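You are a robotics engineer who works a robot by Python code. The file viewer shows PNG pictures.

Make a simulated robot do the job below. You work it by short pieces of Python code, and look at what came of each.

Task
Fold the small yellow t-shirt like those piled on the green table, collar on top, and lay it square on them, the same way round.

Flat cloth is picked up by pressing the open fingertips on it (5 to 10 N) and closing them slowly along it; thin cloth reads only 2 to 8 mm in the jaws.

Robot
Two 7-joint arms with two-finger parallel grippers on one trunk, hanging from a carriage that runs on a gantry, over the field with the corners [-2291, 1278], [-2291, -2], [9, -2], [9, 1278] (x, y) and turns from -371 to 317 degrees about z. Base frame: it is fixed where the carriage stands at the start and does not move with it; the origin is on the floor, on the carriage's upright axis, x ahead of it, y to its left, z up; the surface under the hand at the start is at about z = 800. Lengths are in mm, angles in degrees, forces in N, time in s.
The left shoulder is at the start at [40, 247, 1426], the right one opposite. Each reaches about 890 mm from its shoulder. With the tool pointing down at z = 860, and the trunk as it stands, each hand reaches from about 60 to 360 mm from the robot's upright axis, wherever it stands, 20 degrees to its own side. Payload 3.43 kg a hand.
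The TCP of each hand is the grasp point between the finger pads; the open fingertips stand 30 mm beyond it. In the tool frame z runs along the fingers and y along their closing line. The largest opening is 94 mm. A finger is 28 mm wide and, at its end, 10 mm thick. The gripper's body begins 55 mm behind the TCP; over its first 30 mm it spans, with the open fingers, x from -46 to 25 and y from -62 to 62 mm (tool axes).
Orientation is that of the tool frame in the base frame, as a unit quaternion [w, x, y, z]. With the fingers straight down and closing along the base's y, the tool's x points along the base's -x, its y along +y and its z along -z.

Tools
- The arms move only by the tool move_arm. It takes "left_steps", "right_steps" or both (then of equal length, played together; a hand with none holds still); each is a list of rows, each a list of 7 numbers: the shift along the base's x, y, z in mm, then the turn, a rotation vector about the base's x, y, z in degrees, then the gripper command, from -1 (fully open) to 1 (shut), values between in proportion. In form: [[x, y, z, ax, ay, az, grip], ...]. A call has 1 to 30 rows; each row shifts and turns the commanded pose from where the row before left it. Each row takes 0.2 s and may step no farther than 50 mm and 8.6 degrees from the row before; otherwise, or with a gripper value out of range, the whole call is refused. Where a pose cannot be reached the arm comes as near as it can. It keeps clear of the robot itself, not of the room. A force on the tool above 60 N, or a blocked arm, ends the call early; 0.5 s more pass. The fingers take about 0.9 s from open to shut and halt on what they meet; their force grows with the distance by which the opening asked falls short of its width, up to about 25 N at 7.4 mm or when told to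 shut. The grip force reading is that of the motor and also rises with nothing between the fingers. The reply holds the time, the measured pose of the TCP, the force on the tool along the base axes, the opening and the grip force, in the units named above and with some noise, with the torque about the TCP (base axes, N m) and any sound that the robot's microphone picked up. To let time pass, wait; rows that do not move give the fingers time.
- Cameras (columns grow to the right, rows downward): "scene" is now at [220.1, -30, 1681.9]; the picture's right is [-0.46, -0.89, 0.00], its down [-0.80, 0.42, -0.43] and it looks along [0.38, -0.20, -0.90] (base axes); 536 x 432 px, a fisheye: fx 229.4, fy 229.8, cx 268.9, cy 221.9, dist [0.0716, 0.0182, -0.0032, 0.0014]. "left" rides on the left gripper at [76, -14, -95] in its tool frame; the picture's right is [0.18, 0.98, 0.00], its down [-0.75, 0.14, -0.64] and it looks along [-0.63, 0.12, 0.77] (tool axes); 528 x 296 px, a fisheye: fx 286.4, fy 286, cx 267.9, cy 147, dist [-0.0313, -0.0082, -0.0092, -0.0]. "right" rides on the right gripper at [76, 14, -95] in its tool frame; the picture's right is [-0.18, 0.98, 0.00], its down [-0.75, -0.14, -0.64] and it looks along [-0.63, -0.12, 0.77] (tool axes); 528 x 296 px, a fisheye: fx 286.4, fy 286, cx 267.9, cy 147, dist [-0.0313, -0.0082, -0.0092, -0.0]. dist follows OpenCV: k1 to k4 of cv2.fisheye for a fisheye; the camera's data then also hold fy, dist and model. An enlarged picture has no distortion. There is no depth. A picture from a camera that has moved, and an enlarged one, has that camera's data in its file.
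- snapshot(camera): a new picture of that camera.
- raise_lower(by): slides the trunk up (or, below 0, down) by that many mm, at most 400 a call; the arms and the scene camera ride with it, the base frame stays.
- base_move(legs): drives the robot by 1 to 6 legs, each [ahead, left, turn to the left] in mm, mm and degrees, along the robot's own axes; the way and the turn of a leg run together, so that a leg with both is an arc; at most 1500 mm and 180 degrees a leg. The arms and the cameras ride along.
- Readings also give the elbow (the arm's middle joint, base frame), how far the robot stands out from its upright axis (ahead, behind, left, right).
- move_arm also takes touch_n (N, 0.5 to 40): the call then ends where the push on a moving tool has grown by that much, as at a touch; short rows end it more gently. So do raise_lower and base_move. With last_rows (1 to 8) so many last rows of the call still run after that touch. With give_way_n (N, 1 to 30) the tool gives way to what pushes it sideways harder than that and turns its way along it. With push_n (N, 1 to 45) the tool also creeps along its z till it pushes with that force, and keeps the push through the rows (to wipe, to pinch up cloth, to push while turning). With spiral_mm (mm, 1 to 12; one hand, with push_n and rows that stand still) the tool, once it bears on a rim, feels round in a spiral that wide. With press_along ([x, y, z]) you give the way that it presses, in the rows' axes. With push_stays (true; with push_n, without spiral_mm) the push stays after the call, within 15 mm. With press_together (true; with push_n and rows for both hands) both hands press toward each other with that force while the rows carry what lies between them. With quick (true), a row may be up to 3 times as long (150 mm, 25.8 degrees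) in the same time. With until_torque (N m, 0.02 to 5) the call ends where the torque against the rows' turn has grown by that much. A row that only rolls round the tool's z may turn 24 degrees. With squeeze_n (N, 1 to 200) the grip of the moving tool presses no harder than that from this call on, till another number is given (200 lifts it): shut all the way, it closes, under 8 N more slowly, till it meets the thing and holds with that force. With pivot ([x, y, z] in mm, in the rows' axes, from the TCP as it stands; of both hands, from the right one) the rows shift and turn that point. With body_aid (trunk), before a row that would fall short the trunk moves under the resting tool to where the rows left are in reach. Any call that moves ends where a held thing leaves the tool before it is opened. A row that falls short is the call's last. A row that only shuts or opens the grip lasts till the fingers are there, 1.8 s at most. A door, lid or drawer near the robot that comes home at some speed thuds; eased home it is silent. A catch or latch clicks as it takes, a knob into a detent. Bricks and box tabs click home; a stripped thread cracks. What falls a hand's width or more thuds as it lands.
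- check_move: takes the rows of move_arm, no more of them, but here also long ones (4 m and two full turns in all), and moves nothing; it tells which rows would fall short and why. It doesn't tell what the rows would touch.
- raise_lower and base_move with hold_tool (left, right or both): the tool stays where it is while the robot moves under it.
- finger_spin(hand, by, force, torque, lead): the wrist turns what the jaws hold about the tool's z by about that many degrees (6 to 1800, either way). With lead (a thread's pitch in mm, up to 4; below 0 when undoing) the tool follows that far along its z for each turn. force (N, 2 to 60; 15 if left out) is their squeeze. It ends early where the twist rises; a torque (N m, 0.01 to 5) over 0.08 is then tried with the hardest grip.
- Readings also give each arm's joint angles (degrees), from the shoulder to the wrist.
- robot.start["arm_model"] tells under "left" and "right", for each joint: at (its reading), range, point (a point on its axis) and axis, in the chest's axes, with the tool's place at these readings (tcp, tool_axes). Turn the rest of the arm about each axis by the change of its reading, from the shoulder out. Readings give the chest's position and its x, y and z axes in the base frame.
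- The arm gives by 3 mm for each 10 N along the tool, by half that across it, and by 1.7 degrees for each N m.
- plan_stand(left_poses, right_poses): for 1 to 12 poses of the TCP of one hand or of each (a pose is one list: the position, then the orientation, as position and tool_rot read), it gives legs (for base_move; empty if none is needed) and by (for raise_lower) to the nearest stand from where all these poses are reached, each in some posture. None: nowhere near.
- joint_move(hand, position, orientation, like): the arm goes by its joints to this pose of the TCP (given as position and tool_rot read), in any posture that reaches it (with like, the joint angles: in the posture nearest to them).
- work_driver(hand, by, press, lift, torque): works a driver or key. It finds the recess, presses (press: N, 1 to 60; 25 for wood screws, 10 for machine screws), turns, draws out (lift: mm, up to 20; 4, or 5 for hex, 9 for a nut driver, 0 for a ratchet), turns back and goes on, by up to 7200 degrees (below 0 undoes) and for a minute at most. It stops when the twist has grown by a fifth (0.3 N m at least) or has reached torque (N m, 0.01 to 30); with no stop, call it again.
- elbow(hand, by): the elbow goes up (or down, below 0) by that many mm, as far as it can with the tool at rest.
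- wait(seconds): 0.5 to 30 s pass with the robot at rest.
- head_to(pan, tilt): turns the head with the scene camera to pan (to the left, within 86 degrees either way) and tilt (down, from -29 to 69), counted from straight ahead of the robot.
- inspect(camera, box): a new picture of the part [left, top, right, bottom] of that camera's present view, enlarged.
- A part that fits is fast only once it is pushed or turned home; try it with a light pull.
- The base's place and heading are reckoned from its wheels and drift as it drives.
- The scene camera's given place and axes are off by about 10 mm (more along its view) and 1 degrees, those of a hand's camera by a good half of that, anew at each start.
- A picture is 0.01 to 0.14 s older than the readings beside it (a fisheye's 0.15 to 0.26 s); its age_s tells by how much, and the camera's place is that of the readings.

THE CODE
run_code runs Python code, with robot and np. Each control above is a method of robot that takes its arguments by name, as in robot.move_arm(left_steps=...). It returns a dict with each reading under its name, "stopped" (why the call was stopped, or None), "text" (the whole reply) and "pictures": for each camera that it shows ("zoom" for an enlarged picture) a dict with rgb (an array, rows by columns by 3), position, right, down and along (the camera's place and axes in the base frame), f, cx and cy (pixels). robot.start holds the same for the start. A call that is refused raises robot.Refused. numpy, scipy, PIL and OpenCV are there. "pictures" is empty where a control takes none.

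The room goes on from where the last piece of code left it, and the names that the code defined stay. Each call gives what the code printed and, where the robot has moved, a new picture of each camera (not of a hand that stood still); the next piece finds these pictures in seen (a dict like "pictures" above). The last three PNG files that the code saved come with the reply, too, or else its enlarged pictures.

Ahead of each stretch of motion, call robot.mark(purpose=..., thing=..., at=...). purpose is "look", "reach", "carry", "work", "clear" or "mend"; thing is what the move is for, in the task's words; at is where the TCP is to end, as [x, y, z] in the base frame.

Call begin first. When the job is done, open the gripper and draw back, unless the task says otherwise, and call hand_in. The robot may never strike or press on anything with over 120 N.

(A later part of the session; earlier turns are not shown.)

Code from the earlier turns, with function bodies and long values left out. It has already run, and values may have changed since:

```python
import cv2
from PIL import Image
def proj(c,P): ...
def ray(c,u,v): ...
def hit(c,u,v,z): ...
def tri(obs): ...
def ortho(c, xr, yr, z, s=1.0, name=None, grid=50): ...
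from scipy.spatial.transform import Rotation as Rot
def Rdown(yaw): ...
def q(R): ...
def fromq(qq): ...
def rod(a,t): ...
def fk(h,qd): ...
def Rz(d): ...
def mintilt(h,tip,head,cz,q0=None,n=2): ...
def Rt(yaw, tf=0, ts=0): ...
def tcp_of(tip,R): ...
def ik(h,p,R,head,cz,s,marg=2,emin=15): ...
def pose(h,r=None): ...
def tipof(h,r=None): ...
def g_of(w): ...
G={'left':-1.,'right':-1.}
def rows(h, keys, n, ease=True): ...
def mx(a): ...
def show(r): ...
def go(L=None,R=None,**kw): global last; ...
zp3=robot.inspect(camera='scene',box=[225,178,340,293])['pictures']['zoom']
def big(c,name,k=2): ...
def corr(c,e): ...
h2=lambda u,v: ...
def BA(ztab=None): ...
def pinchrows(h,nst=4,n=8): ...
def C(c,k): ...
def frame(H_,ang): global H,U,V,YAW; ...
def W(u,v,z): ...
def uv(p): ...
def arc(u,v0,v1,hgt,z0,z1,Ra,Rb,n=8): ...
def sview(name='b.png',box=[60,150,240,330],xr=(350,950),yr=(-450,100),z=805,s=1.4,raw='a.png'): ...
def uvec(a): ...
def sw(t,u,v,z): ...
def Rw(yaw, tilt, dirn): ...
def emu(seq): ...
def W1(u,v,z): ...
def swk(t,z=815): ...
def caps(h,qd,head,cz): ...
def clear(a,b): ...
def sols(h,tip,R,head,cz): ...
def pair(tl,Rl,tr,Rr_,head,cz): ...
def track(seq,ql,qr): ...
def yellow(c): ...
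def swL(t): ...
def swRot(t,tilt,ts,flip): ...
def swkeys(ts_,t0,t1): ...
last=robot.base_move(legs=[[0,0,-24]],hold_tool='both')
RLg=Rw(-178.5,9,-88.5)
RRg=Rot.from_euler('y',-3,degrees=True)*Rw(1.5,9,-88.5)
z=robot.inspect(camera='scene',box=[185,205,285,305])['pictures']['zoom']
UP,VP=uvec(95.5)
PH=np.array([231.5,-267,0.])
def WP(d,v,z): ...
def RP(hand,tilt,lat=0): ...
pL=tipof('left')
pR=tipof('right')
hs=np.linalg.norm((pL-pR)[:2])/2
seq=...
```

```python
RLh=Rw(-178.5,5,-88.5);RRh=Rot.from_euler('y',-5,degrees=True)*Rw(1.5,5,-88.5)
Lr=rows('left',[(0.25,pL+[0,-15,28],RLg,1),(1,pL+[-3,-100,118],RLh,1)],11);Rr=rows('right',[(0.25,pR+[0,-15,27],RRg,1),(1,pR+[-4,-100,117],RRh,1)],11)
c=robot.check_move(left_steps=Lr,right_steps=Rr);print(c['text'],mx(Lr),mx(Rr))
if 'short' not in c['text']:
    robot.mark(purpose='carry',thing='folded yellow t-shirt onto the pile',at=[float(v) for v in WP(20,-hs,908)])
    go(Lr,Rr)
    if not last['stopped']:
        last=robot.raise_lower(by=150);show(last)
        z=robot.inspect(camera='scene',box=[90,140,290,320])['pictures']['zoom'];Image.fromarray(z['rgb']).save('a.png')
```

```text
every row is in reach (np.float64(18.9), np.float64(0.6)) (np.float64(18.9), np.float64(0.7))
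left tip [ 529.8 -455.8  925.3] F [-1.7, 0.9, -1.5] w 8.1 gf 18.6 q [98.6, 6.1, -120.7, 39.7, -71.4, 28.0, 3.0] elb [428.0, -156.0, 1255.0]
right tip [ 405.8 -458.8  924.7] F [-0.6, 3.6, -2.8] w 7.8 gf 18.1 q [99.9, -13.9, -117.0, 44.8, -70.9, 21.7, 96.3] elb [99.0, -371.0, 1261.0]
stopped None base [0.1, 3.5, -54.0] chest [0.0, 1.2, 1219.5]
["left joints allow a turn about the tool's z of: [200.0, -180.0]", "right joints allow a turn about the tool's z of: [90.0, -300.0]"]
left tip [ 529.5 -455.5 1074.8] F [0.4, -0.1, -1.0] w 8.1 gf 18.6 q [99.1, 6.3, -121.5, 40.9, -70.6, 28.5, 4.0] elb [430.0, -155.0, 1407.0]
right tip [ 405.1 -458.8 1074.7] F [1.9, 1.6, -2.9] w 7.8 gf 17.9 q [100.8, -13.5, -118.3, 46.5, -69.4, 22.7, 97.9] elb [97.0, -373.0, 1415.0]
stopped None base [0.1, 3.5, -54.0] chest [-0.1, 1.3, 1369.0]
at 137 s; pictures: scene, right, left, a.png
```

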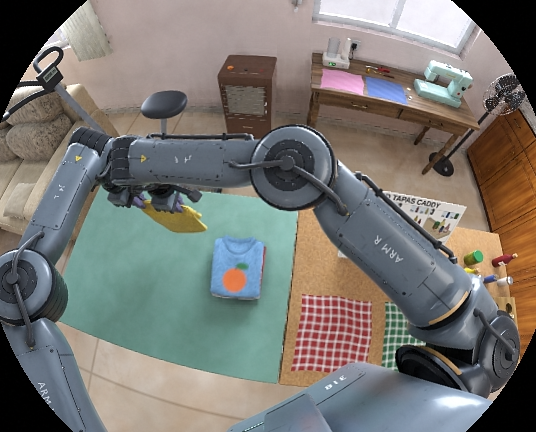

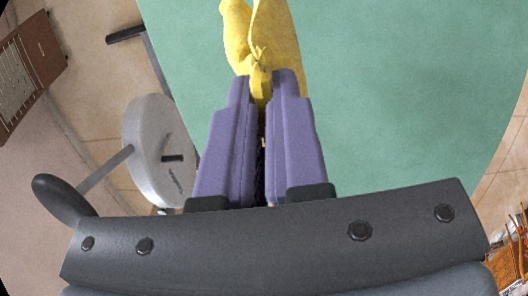

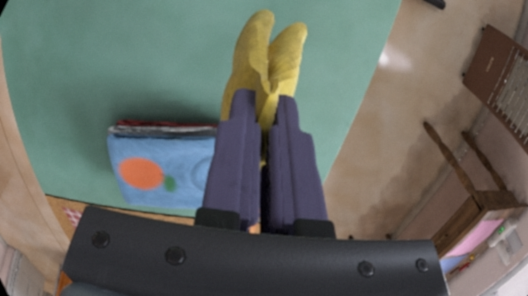

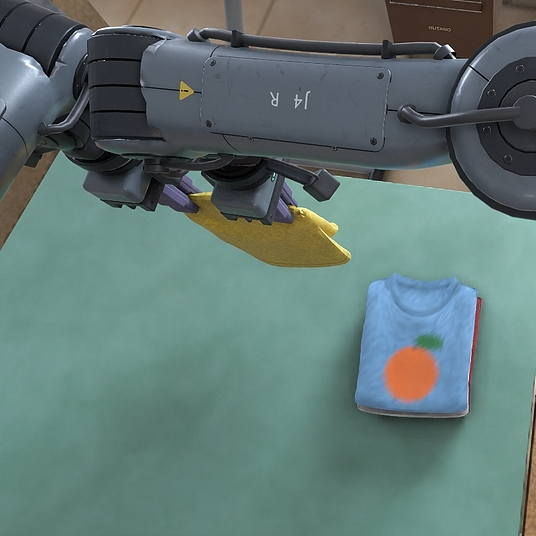

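```python
a=robot.inspect(camera='left',box=[190,0,340,130])['pictures']['zoom'];b=robot.inspect(camera='right',box=[170,0,340,120])['pictures']['zoom']
c_=robot.inspect(camera='scene',box=[130,185,220,250])['pictures']['zoom']
cs=C(seen['scene'],'s');cl=C(seen['left'],'l');cr=C(seen['right'],'r')
def hitx(c,u,v,x): w=ray(c,u,v);return c['position']+w*(x-c['position'][0])/w[0]
print(hitx(cs,207,229,382),hitx(cs,201,216,392),hitx(cl,265,10,553),hitx(cl,302,23,550))
```

```text
[ 382.         -487.00276544  854.45056799] [ 392.         -506.25244041  924.75388732] [ 553.         -463.90060364  938.16025538] [ 550.         -497.12579859  949.34726872]
at 139 s; pictures: 172_zoom.png, 173_zoom.png, 174_zoom.png
```

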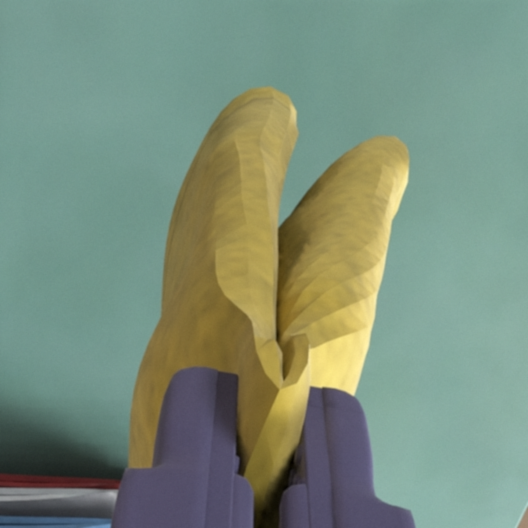

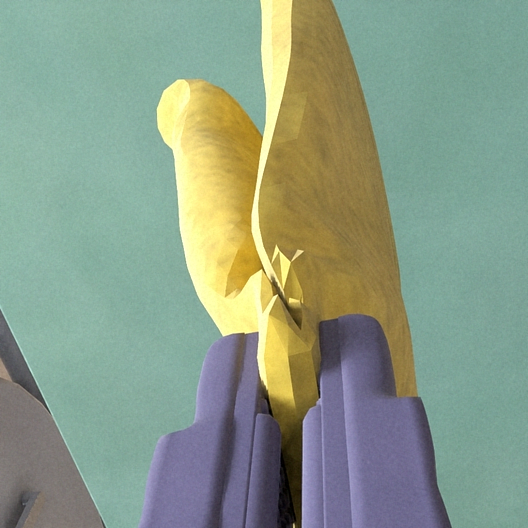

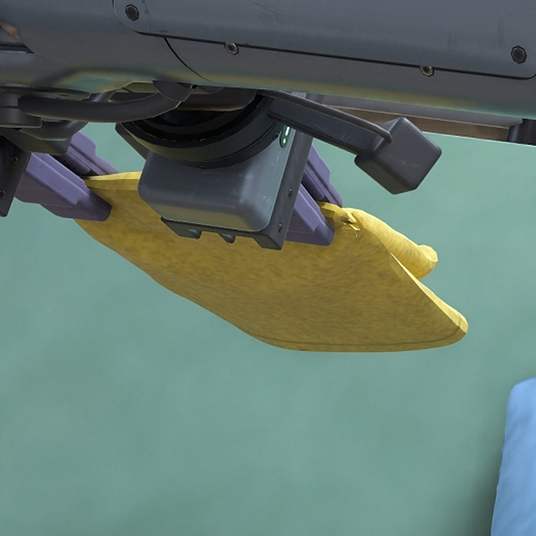

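```python
hs=62.5
def kk(path,h):
    s=-1 if h=='l' else 1
    return [(t,WP(d,s*hs-0.5,zz_),RP(h,tl,3 if h=='r' else 0),1) for t,d,zz_,tl in path]
path=[(0.5,236,1076,7),(0.7,222,1022,9),(0.85,185,990,13),(1,140,962,18)]
Lr=rows('left',kk(path,'l'),24);Rr=rows('right',kk(path,'r'),24)
c=robot.check_move(left_steps=Lr,right_steps=Rr);print(c['text'],mx(Lr),mx(Rr))
if 'short' not in c['text']:
    go(Lr,Rr)
    z=robot.inspect(camera='scene',box=[170,190,300,310])['pictures']['zoom'];Image.fromarray(z['rgb']).save('a.png')
```

```text
every row is in reach (np.float64(23.8), np.float64(1.3)) (np.float64(23.9), np.float64(1.3))
left tip [ 307.7 -400.1  962.2] F [-1.9, -0.3, -0.6] w 8.1 gf 18.9 q [88.0, 17.8, -110.0, 96.3, -57.2, -17.1, 45.2] elb [478.0, -111.0, 1348.0]
right tip [ 183.3 -411.9  962.3] F [-0.5, -1.3, -1.3] w 7.7 gf 18.5 q [95.6, 14.9, -120.1, 110.2, -68.8, -21.0, 125.3] elb [-30.0, -482.0, 1387.0]
stopped None base [0.1, 3.5, -54.0] chest [0.1, 1.2, 1370.2]
["left joints allow a turn about the tool's z of: [240.0, -140.0]", "right joints allow a turn about the tool's z of: [50.0, -310.0]"]
at 144 s; pictures: scene, right, left, a.png
```

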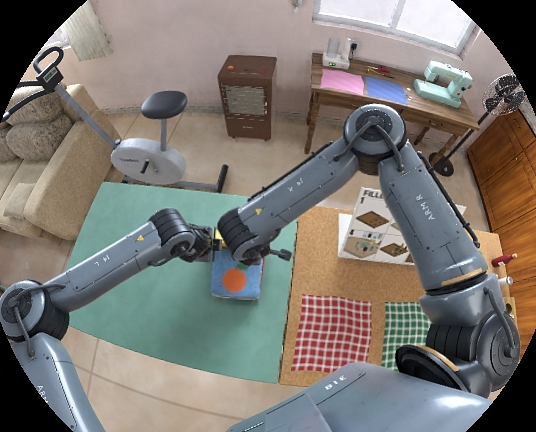

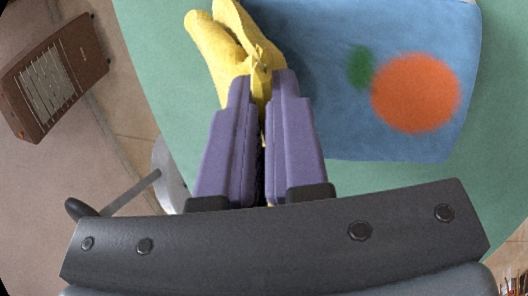

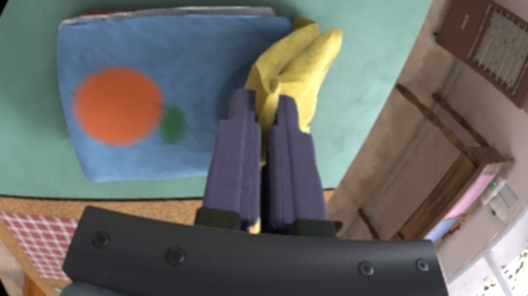

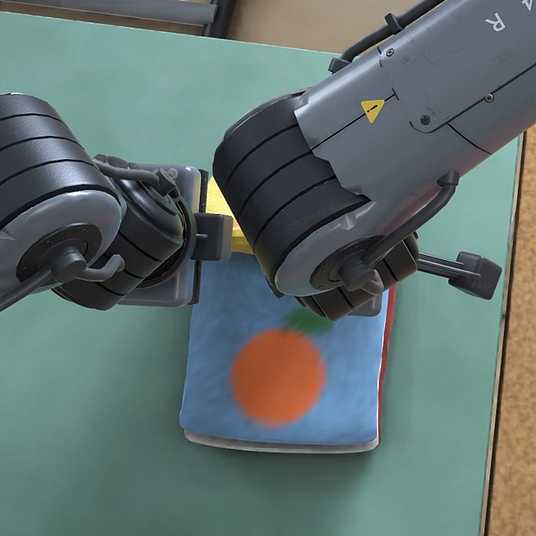

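```python
cl=C(seen['left'],'l');cr=C(seen['right'],'r')
def dv(p): d=np.array([p[0],p[1],0])-PH;return round(-d@UP,1),round(d@VP,1),round(p[2])
print('orange',tri([(cl,118,106),(cr,416,93)]),'leaf',tri([(cl,172,124),(cr,361,67)]))
for n,c,u_,v_ in [('c2',cl,59,27),('+x side',cl,180,15),('+x side',cl,270,17),('fold',cl,60,80),('c3',cl,92,182),('-x side',cl,180,177),('c3',cr,479,3),('fold',cr,480,50),('c2',cr,444,162),('+x',cr,340,160)]:
    print(n,dv(hit(c,u_,v_,861)))
print(dv(tipof('left')),dv(tipof('right')))
a=robot.inspect(camera='left',box=[210,0,370,150]);b=robot.inspect(camera='right',box=[160,0,320,130])
```

```text
orange (array([ 240.01795087, -315.0394361 ,  854.43553109]), [np.float64(0.1755470886890326), np.float64(0.1755470886891343)]) leaf (array([ 221.47922213, -366.82307463,  855.03381566]), [np.float64(0.032845263864830554), np.float64(0.03284526386494249)])
c2 (np.float64(4.6), np.float64(-85.1), 861)
+x side (np.float64(102.9), np.float64(-85.5), 861)
+x side (np.float64(173.7), np.float64(-86.9), 861)
fold (np.float64(-0.7), np.float64(-38.9), 861)
c3 (np.float64(4.1), np.float64(83.1), 861)
-x side (np.float64(103.9), np.float64(85.7), 861)
c3 (np.float64(0.7), np.float64(87.4), 861)
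fold (np.float64(-4.1), np.float64(47.5), 861)
c2 (np.float64(5.7), np.float64(-81.1), 861)
+x (np.float64(120.2), np.float64(-89.0), 861)
(np.float64(139.8), np.float64(-63.1), 962) (np.float64(139.6), np.float64(61.9), 962)
at 144 s; pictures: 179_zoom.png, 180_zoom.png
```

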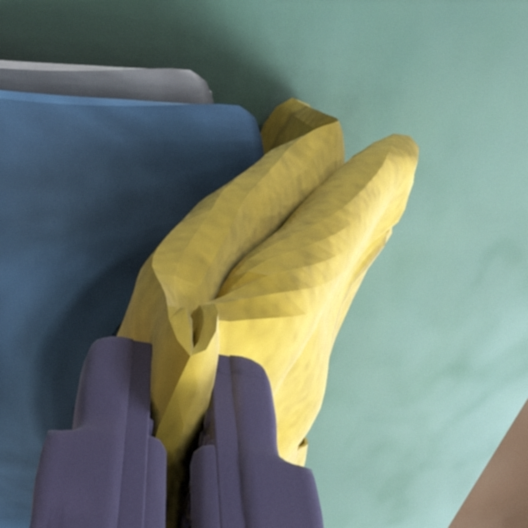

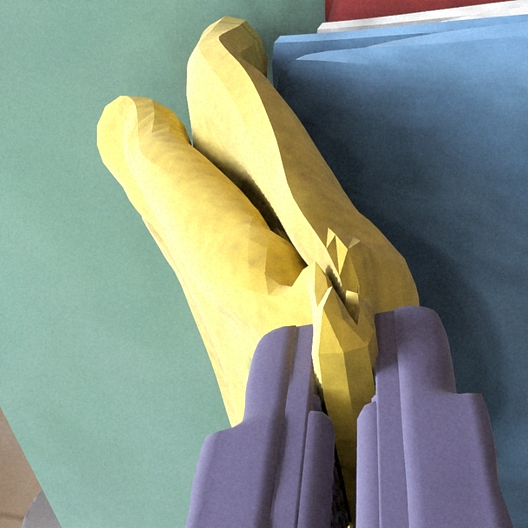

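```python
path=[(0.5,80,915,24),(0.85,36,886,29),(1,21,877,30)]
Lr=rows('left',kk(path,'l'),14);Rr=rows('right',kk(path,'r'),14)
c=robot.check_move(left_steps=Lr,right_steps=Rr);print(c['text'],mx(Lr),mx(Rr))
if 'short' not in c['text']:
    go(Lr,Rr)
    print(dv(tipof('left')),dv(tipof('right')))
    z=robot.inspect(camera='scene',box=[180,210,290,320])['pictures']['zoom'];Image.fromarray(z['rgb']).save('a.png')
    ortho(C(z,'s'),(110,380),(-520,-220),872,2.4,'b.png',grid=25)
```

```text
every row is in reach (np.float64(14.8), np.float64(1.3)) (np.float64(14.8), np.float64(1.3))
left tip [ 296.4 -281.5  877.2] F [-0.3, -1.3, -0.5] w 8.1 gf 18.7 q [77.6, 33.0, -125.7, 116.3, -25.2, -46.5, 29.7] elb [524.0, -24.0, 1288.0]
right tip [ 171.2 -294.1  877.3] F [0.2, 1.1, -0.5] w 7.6 gf 17.6 q [82.3, -14.1, -131.4, 104.6, -80.7, -33.1, 159.0] elb [95.0, -371.0, 1307.0]
stopped None base [0.1, 3.5, -54.0] chest [-0.0, 1.0, 1370.1]
["left joints allow a turn about the tool's z of: [220.0, -290.0]", "right joints allow a turn about the tool's z of: [10.0, -330.0]"]
(np.float64(20.7), np.float64(-63.2), 877) (np.float64(21.2), np.float64(62.7), 877)
at 147 s; pictures: scene, right, left, a.png, b.png
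```

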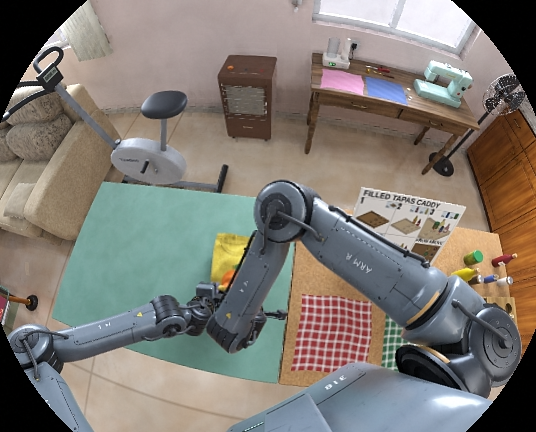

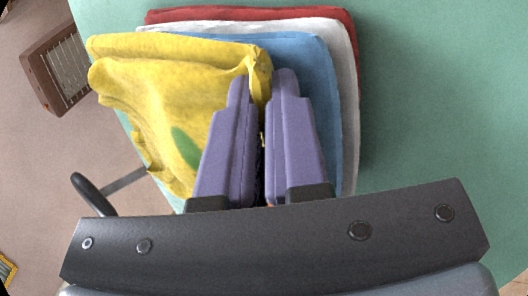

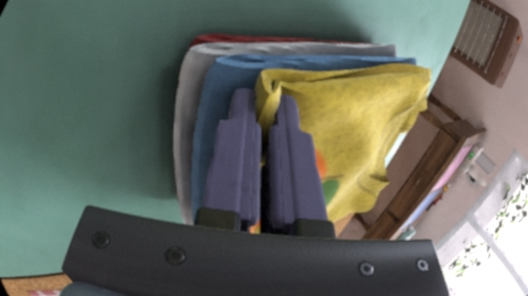

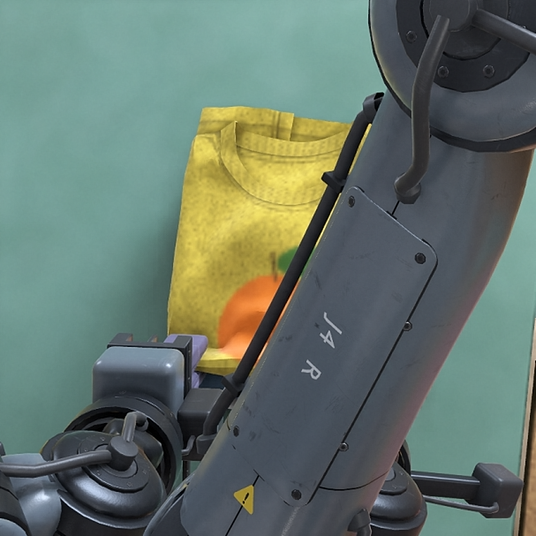

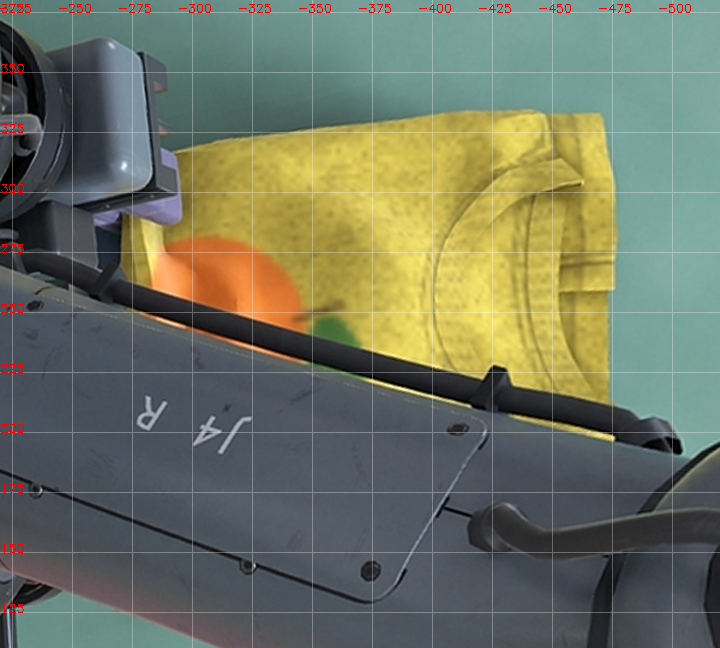

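```python
def rel(h):
    s=-1 if h=='l' else 1;R=RP(h,30,3 if h=='r' else 0);R2=RP(h,14,3 if h=='r' else 0)
    return [(0.18,WP(15,s*hs,874),R,1),(0.5,WP(15,s*hs,880),R,g_of(36)),(0.75,WP(0,s*hs,915),RP(h,26,3 if h=='r' else 0),g_of(36)),(1,WP(-5,s*(hs+12),975),R2,g_of(36))]
Lr=rows('left',rel('l'),16,ease=False);Rr=rows('right',rel('r'),16,ease=False)
for a in (Lr,Rr):
    for i in range(3,16): a[i][6]=g_of(36)
c=robot.check_move(left_steps=Lr,right_steps=Rr);print(c['text'],mx(Lr),mx(Rr))
if 'short' not in c['text']:
    robot.mark(purpose='clear',thing='folded yellow t-shirt: let go on the pile',at=[float(v) for v in WP(-12,-hs-12,1004)])
    go(Lr,Rr)
    z=robot.inspect(camera='scene',box=[180,210,290,320])['pictures']['zoom'];Image.fromarray(z['rgb']).save('a.png')
```

```text
every row is in reach (np.float64(18.5), np.float64(3.0)) (np.float64(18.4), np.float64(3.0))
left tip [ 306.2 -254.2  975.2] F [0.2, -0.3, -0.8] w 36.1 gf 0.1 q [90.9, 32.2, -113.0, 123.9, -62.9, -23.6, 56.7] elb [527.0, -40.0, 1363.0]
right tip [ 157.  -268.4  974.9] F [1.1, 1.9, -1.6] w 35.8 gf 0.1 q [99.7, -1.9, -120.2, 124.1, -70.6, -17.3, 154.3] elb [51.0, -425.0, 1412.0]
stopped None base [0.1, 3.5, -54.0] chest [0.1, 1.3, 1370.4]
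["left joints allow a turn about the tool's z of: [240.0, -120.0]", "right joints allow a turn about the tool's z of: [20.0, -290.0]"]
at 152 s; pictures: scene, right, left, a.png
```

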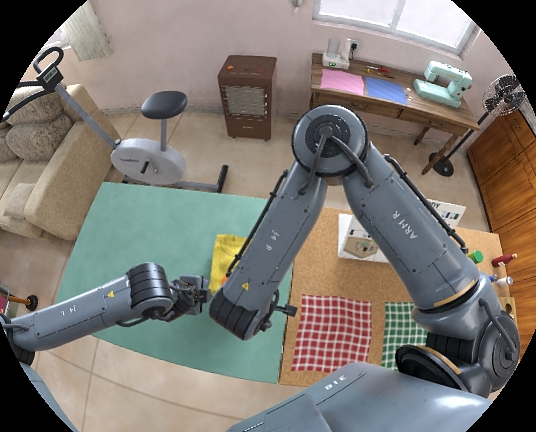

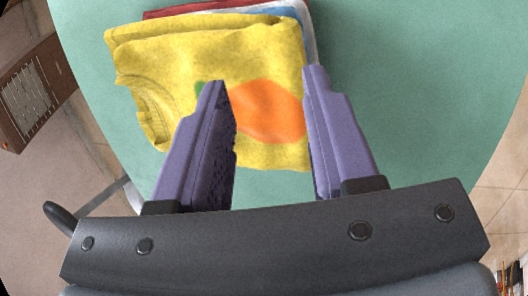

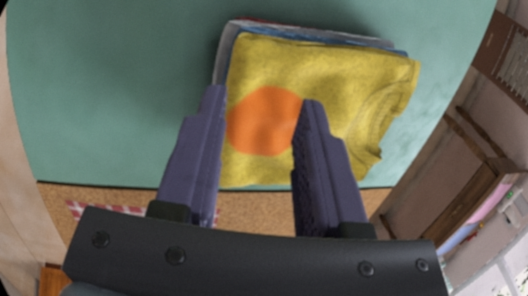

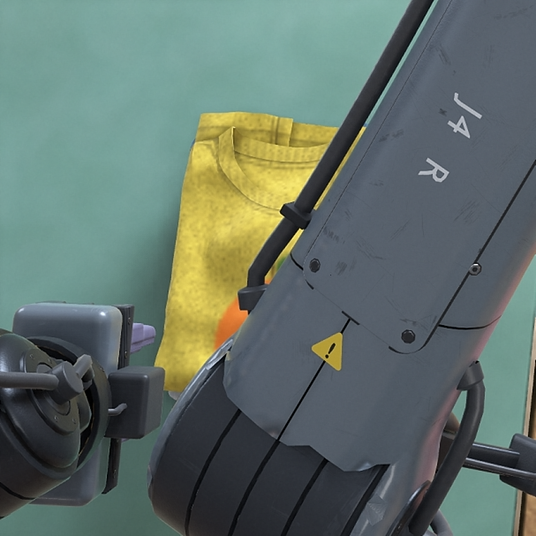

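```python
hl=robot.inspect(camera='left',box=[190,0,440,210])['pictures']['zoom'];hr=robot.inspect(camera='right',box=[85,0,335,200])['pictures']['zoom']
Image.fromarray(hl['rgb']).save('a.png');Image.fromarray(hr['rgb']).save('b.png')
Lr=rows('left',[(1,np.array([450,-200,1040.]),RP('l',8),-1)],9);Rr=rows('right',[(1,np.array([0,-400,1040.]),Rw(-15,8,-90),-1)],9)
c=robot.check_move(left_steps=Lr,right_steps=Rr);print(c['text'],mx(Lr),mx(Rr))
if 'short' not in c['text']:
    robot.mark(purpose='clear',thing='folded yellow t-shirt on the pile',at=[450,-196,1070])
    go(Lr,Rr)
    zf=robot.inspect(camera='scene',box=[190,215,290,315])['pictures']['zoom'];Image.fromarray(zf['rgb']).save('c.png')
```

```text
every row is in reach (np.float64(23.7), np.float64(0.8)) (np.float64(30.7), np.float64(3.0))
left tip [ 449.  -200.9 1039.8] F [-0.3, 0.0, -0.6] w 94.0 gf 0.1 q [102.4, 55.4, -112.5, 122.1, -68.9, -4.8, 34.7] elb [561.0, 93.0, 1404.0]
right tip [-2.0000e-01 -4.0060e+02  1.0395e+03] F [2.5, 1.4, 0.2] w 94.0 gf 0.1 q [115.1, 44.1, -128.1, 141.2, -68.5, -10.0, 141.3] elb [-210.0, -501.0, 1462.0]
stopped None base [0.1, 3.5, -54.0] chest [0.1, 1.2, 1369.1]
["left joints allow a turn about the tool's z of: [210.0, -140.0]", "right joints allow a turn about the tool's z of: [30.0, -310.0]"]
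at 154 s; pictures: scene, right, left, a.png, b.png, c.png
```

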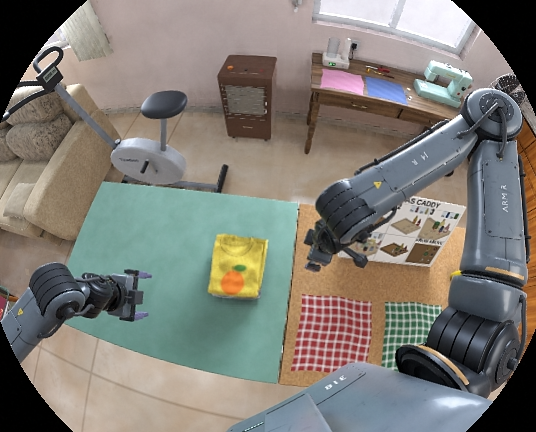

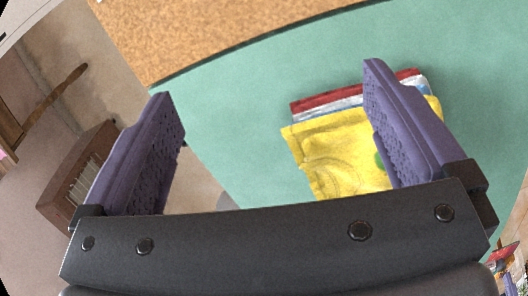

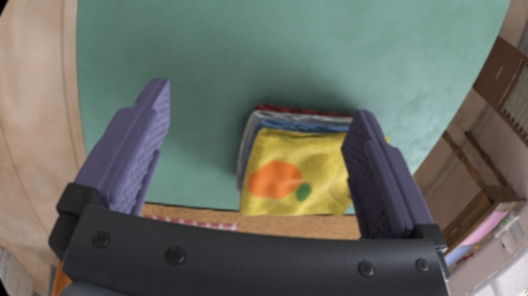

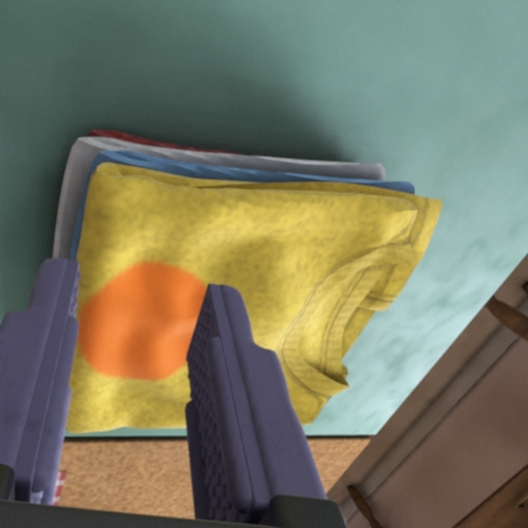

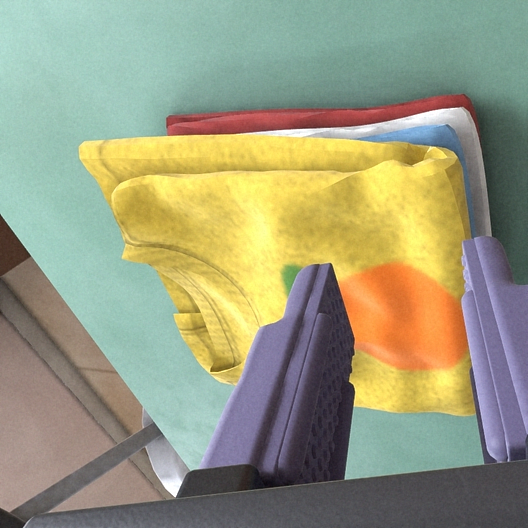

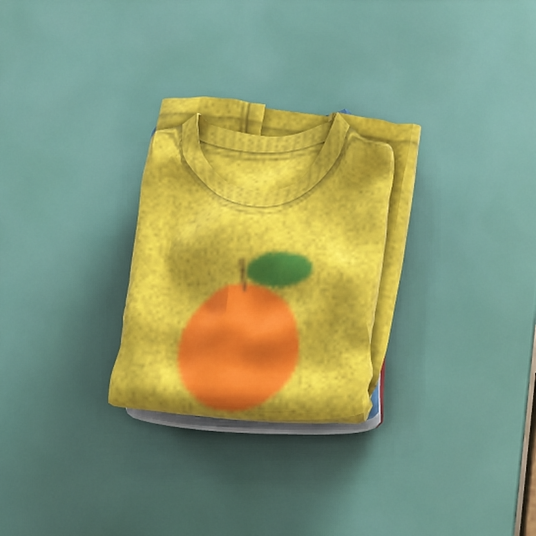

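```python
cf=C(zf,'s')
print('leaf',tri([(cf,280,269),(C(seen['left'],'l'),304,191)]),'orange',tri([(cf,238,347),(C(hl,'l'),145,320),(C(hr,'r'),405,317)]))
im=ortho(cf,(110,380),(-520,-220),872,2.4,None,grid=25)
ref=ortho(C(zp3,'s'),(110,380),(-520,-220),860,2.4,None,grid=0)
hsv=cv2.cvtColor(ref,cv2.COLOR_RGB2HSV);mb=((hsv[...,0]>95)&(hsv[...,0]<120)&(hsv[...,1]>60)&(hsv[...,2]>120)).astype(np.uint8)
cb=max(cv2.findContours(mb,cv2.RETR_EXTERNAL,cv2.CHAIN_APPROX_NONE)[0],key=cv2.contourArea)
raw=ortho(cf,(110,380),(-520,-220),872,2.4,None,grid=0);hsv=cv2.cvtColor(raw,cv2.COLOR_RGB2HSV)
my=((hsv[...,0]<36)&(hsv[...,1]>100)).astype(np.uint8);cy_=max(cv2.findContours(my,cv2.RETR_EXTERNAL,cv2.CHAIN_APPROX_NONE)[0],key=cv2.contourArea)
for n,c_ in(('pile',cb),('yellow',cy_)):
    (a,b),(w,h),an=cv2.minAreaRect(c_);M=cv2.moments(c_)
    print(n,'centre',round(380-b/2.4,1),round(-220-a/2.4,1),'size',round(w/2.4),round(h/2.4),'angle',round(an,1),'centroid',round(380-M['m01']/M['m00']/2.4,1),round(-220-M['m10']/M['m00']/2.4,1))
cv2.drawContours(im,[cb],-1,(0,0,255),1);Image.fromarray(im).save('a.png')
```

```text
leaf (array([ 223.48738223, -352.14633185,  888.18567338]), [np.float64(0.6631854317272837), np.float64(0.6631854317273946)]) orange (array([ 240.48670396, -299.04879779,  883.08168163]), [np.float64(1.6143666513436707), np.float64(0.7349539955185821), np.float64(1.3069370713413275)])
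pile centre 242.8 -366.3 size 180 218 angle 85.3 centroid 242.1 -364.3
yellow centre 238.5 -364.9 size 188 217 angle 88.5 centroid 238.3 -366.6
at 154 s; pictures: a.png
```

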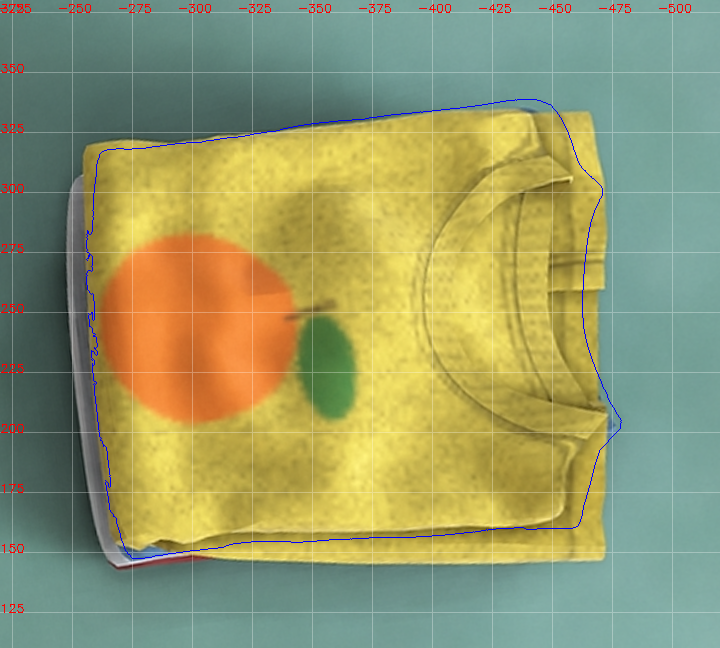

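Request:
hand_in()

```text
Handed in.
```

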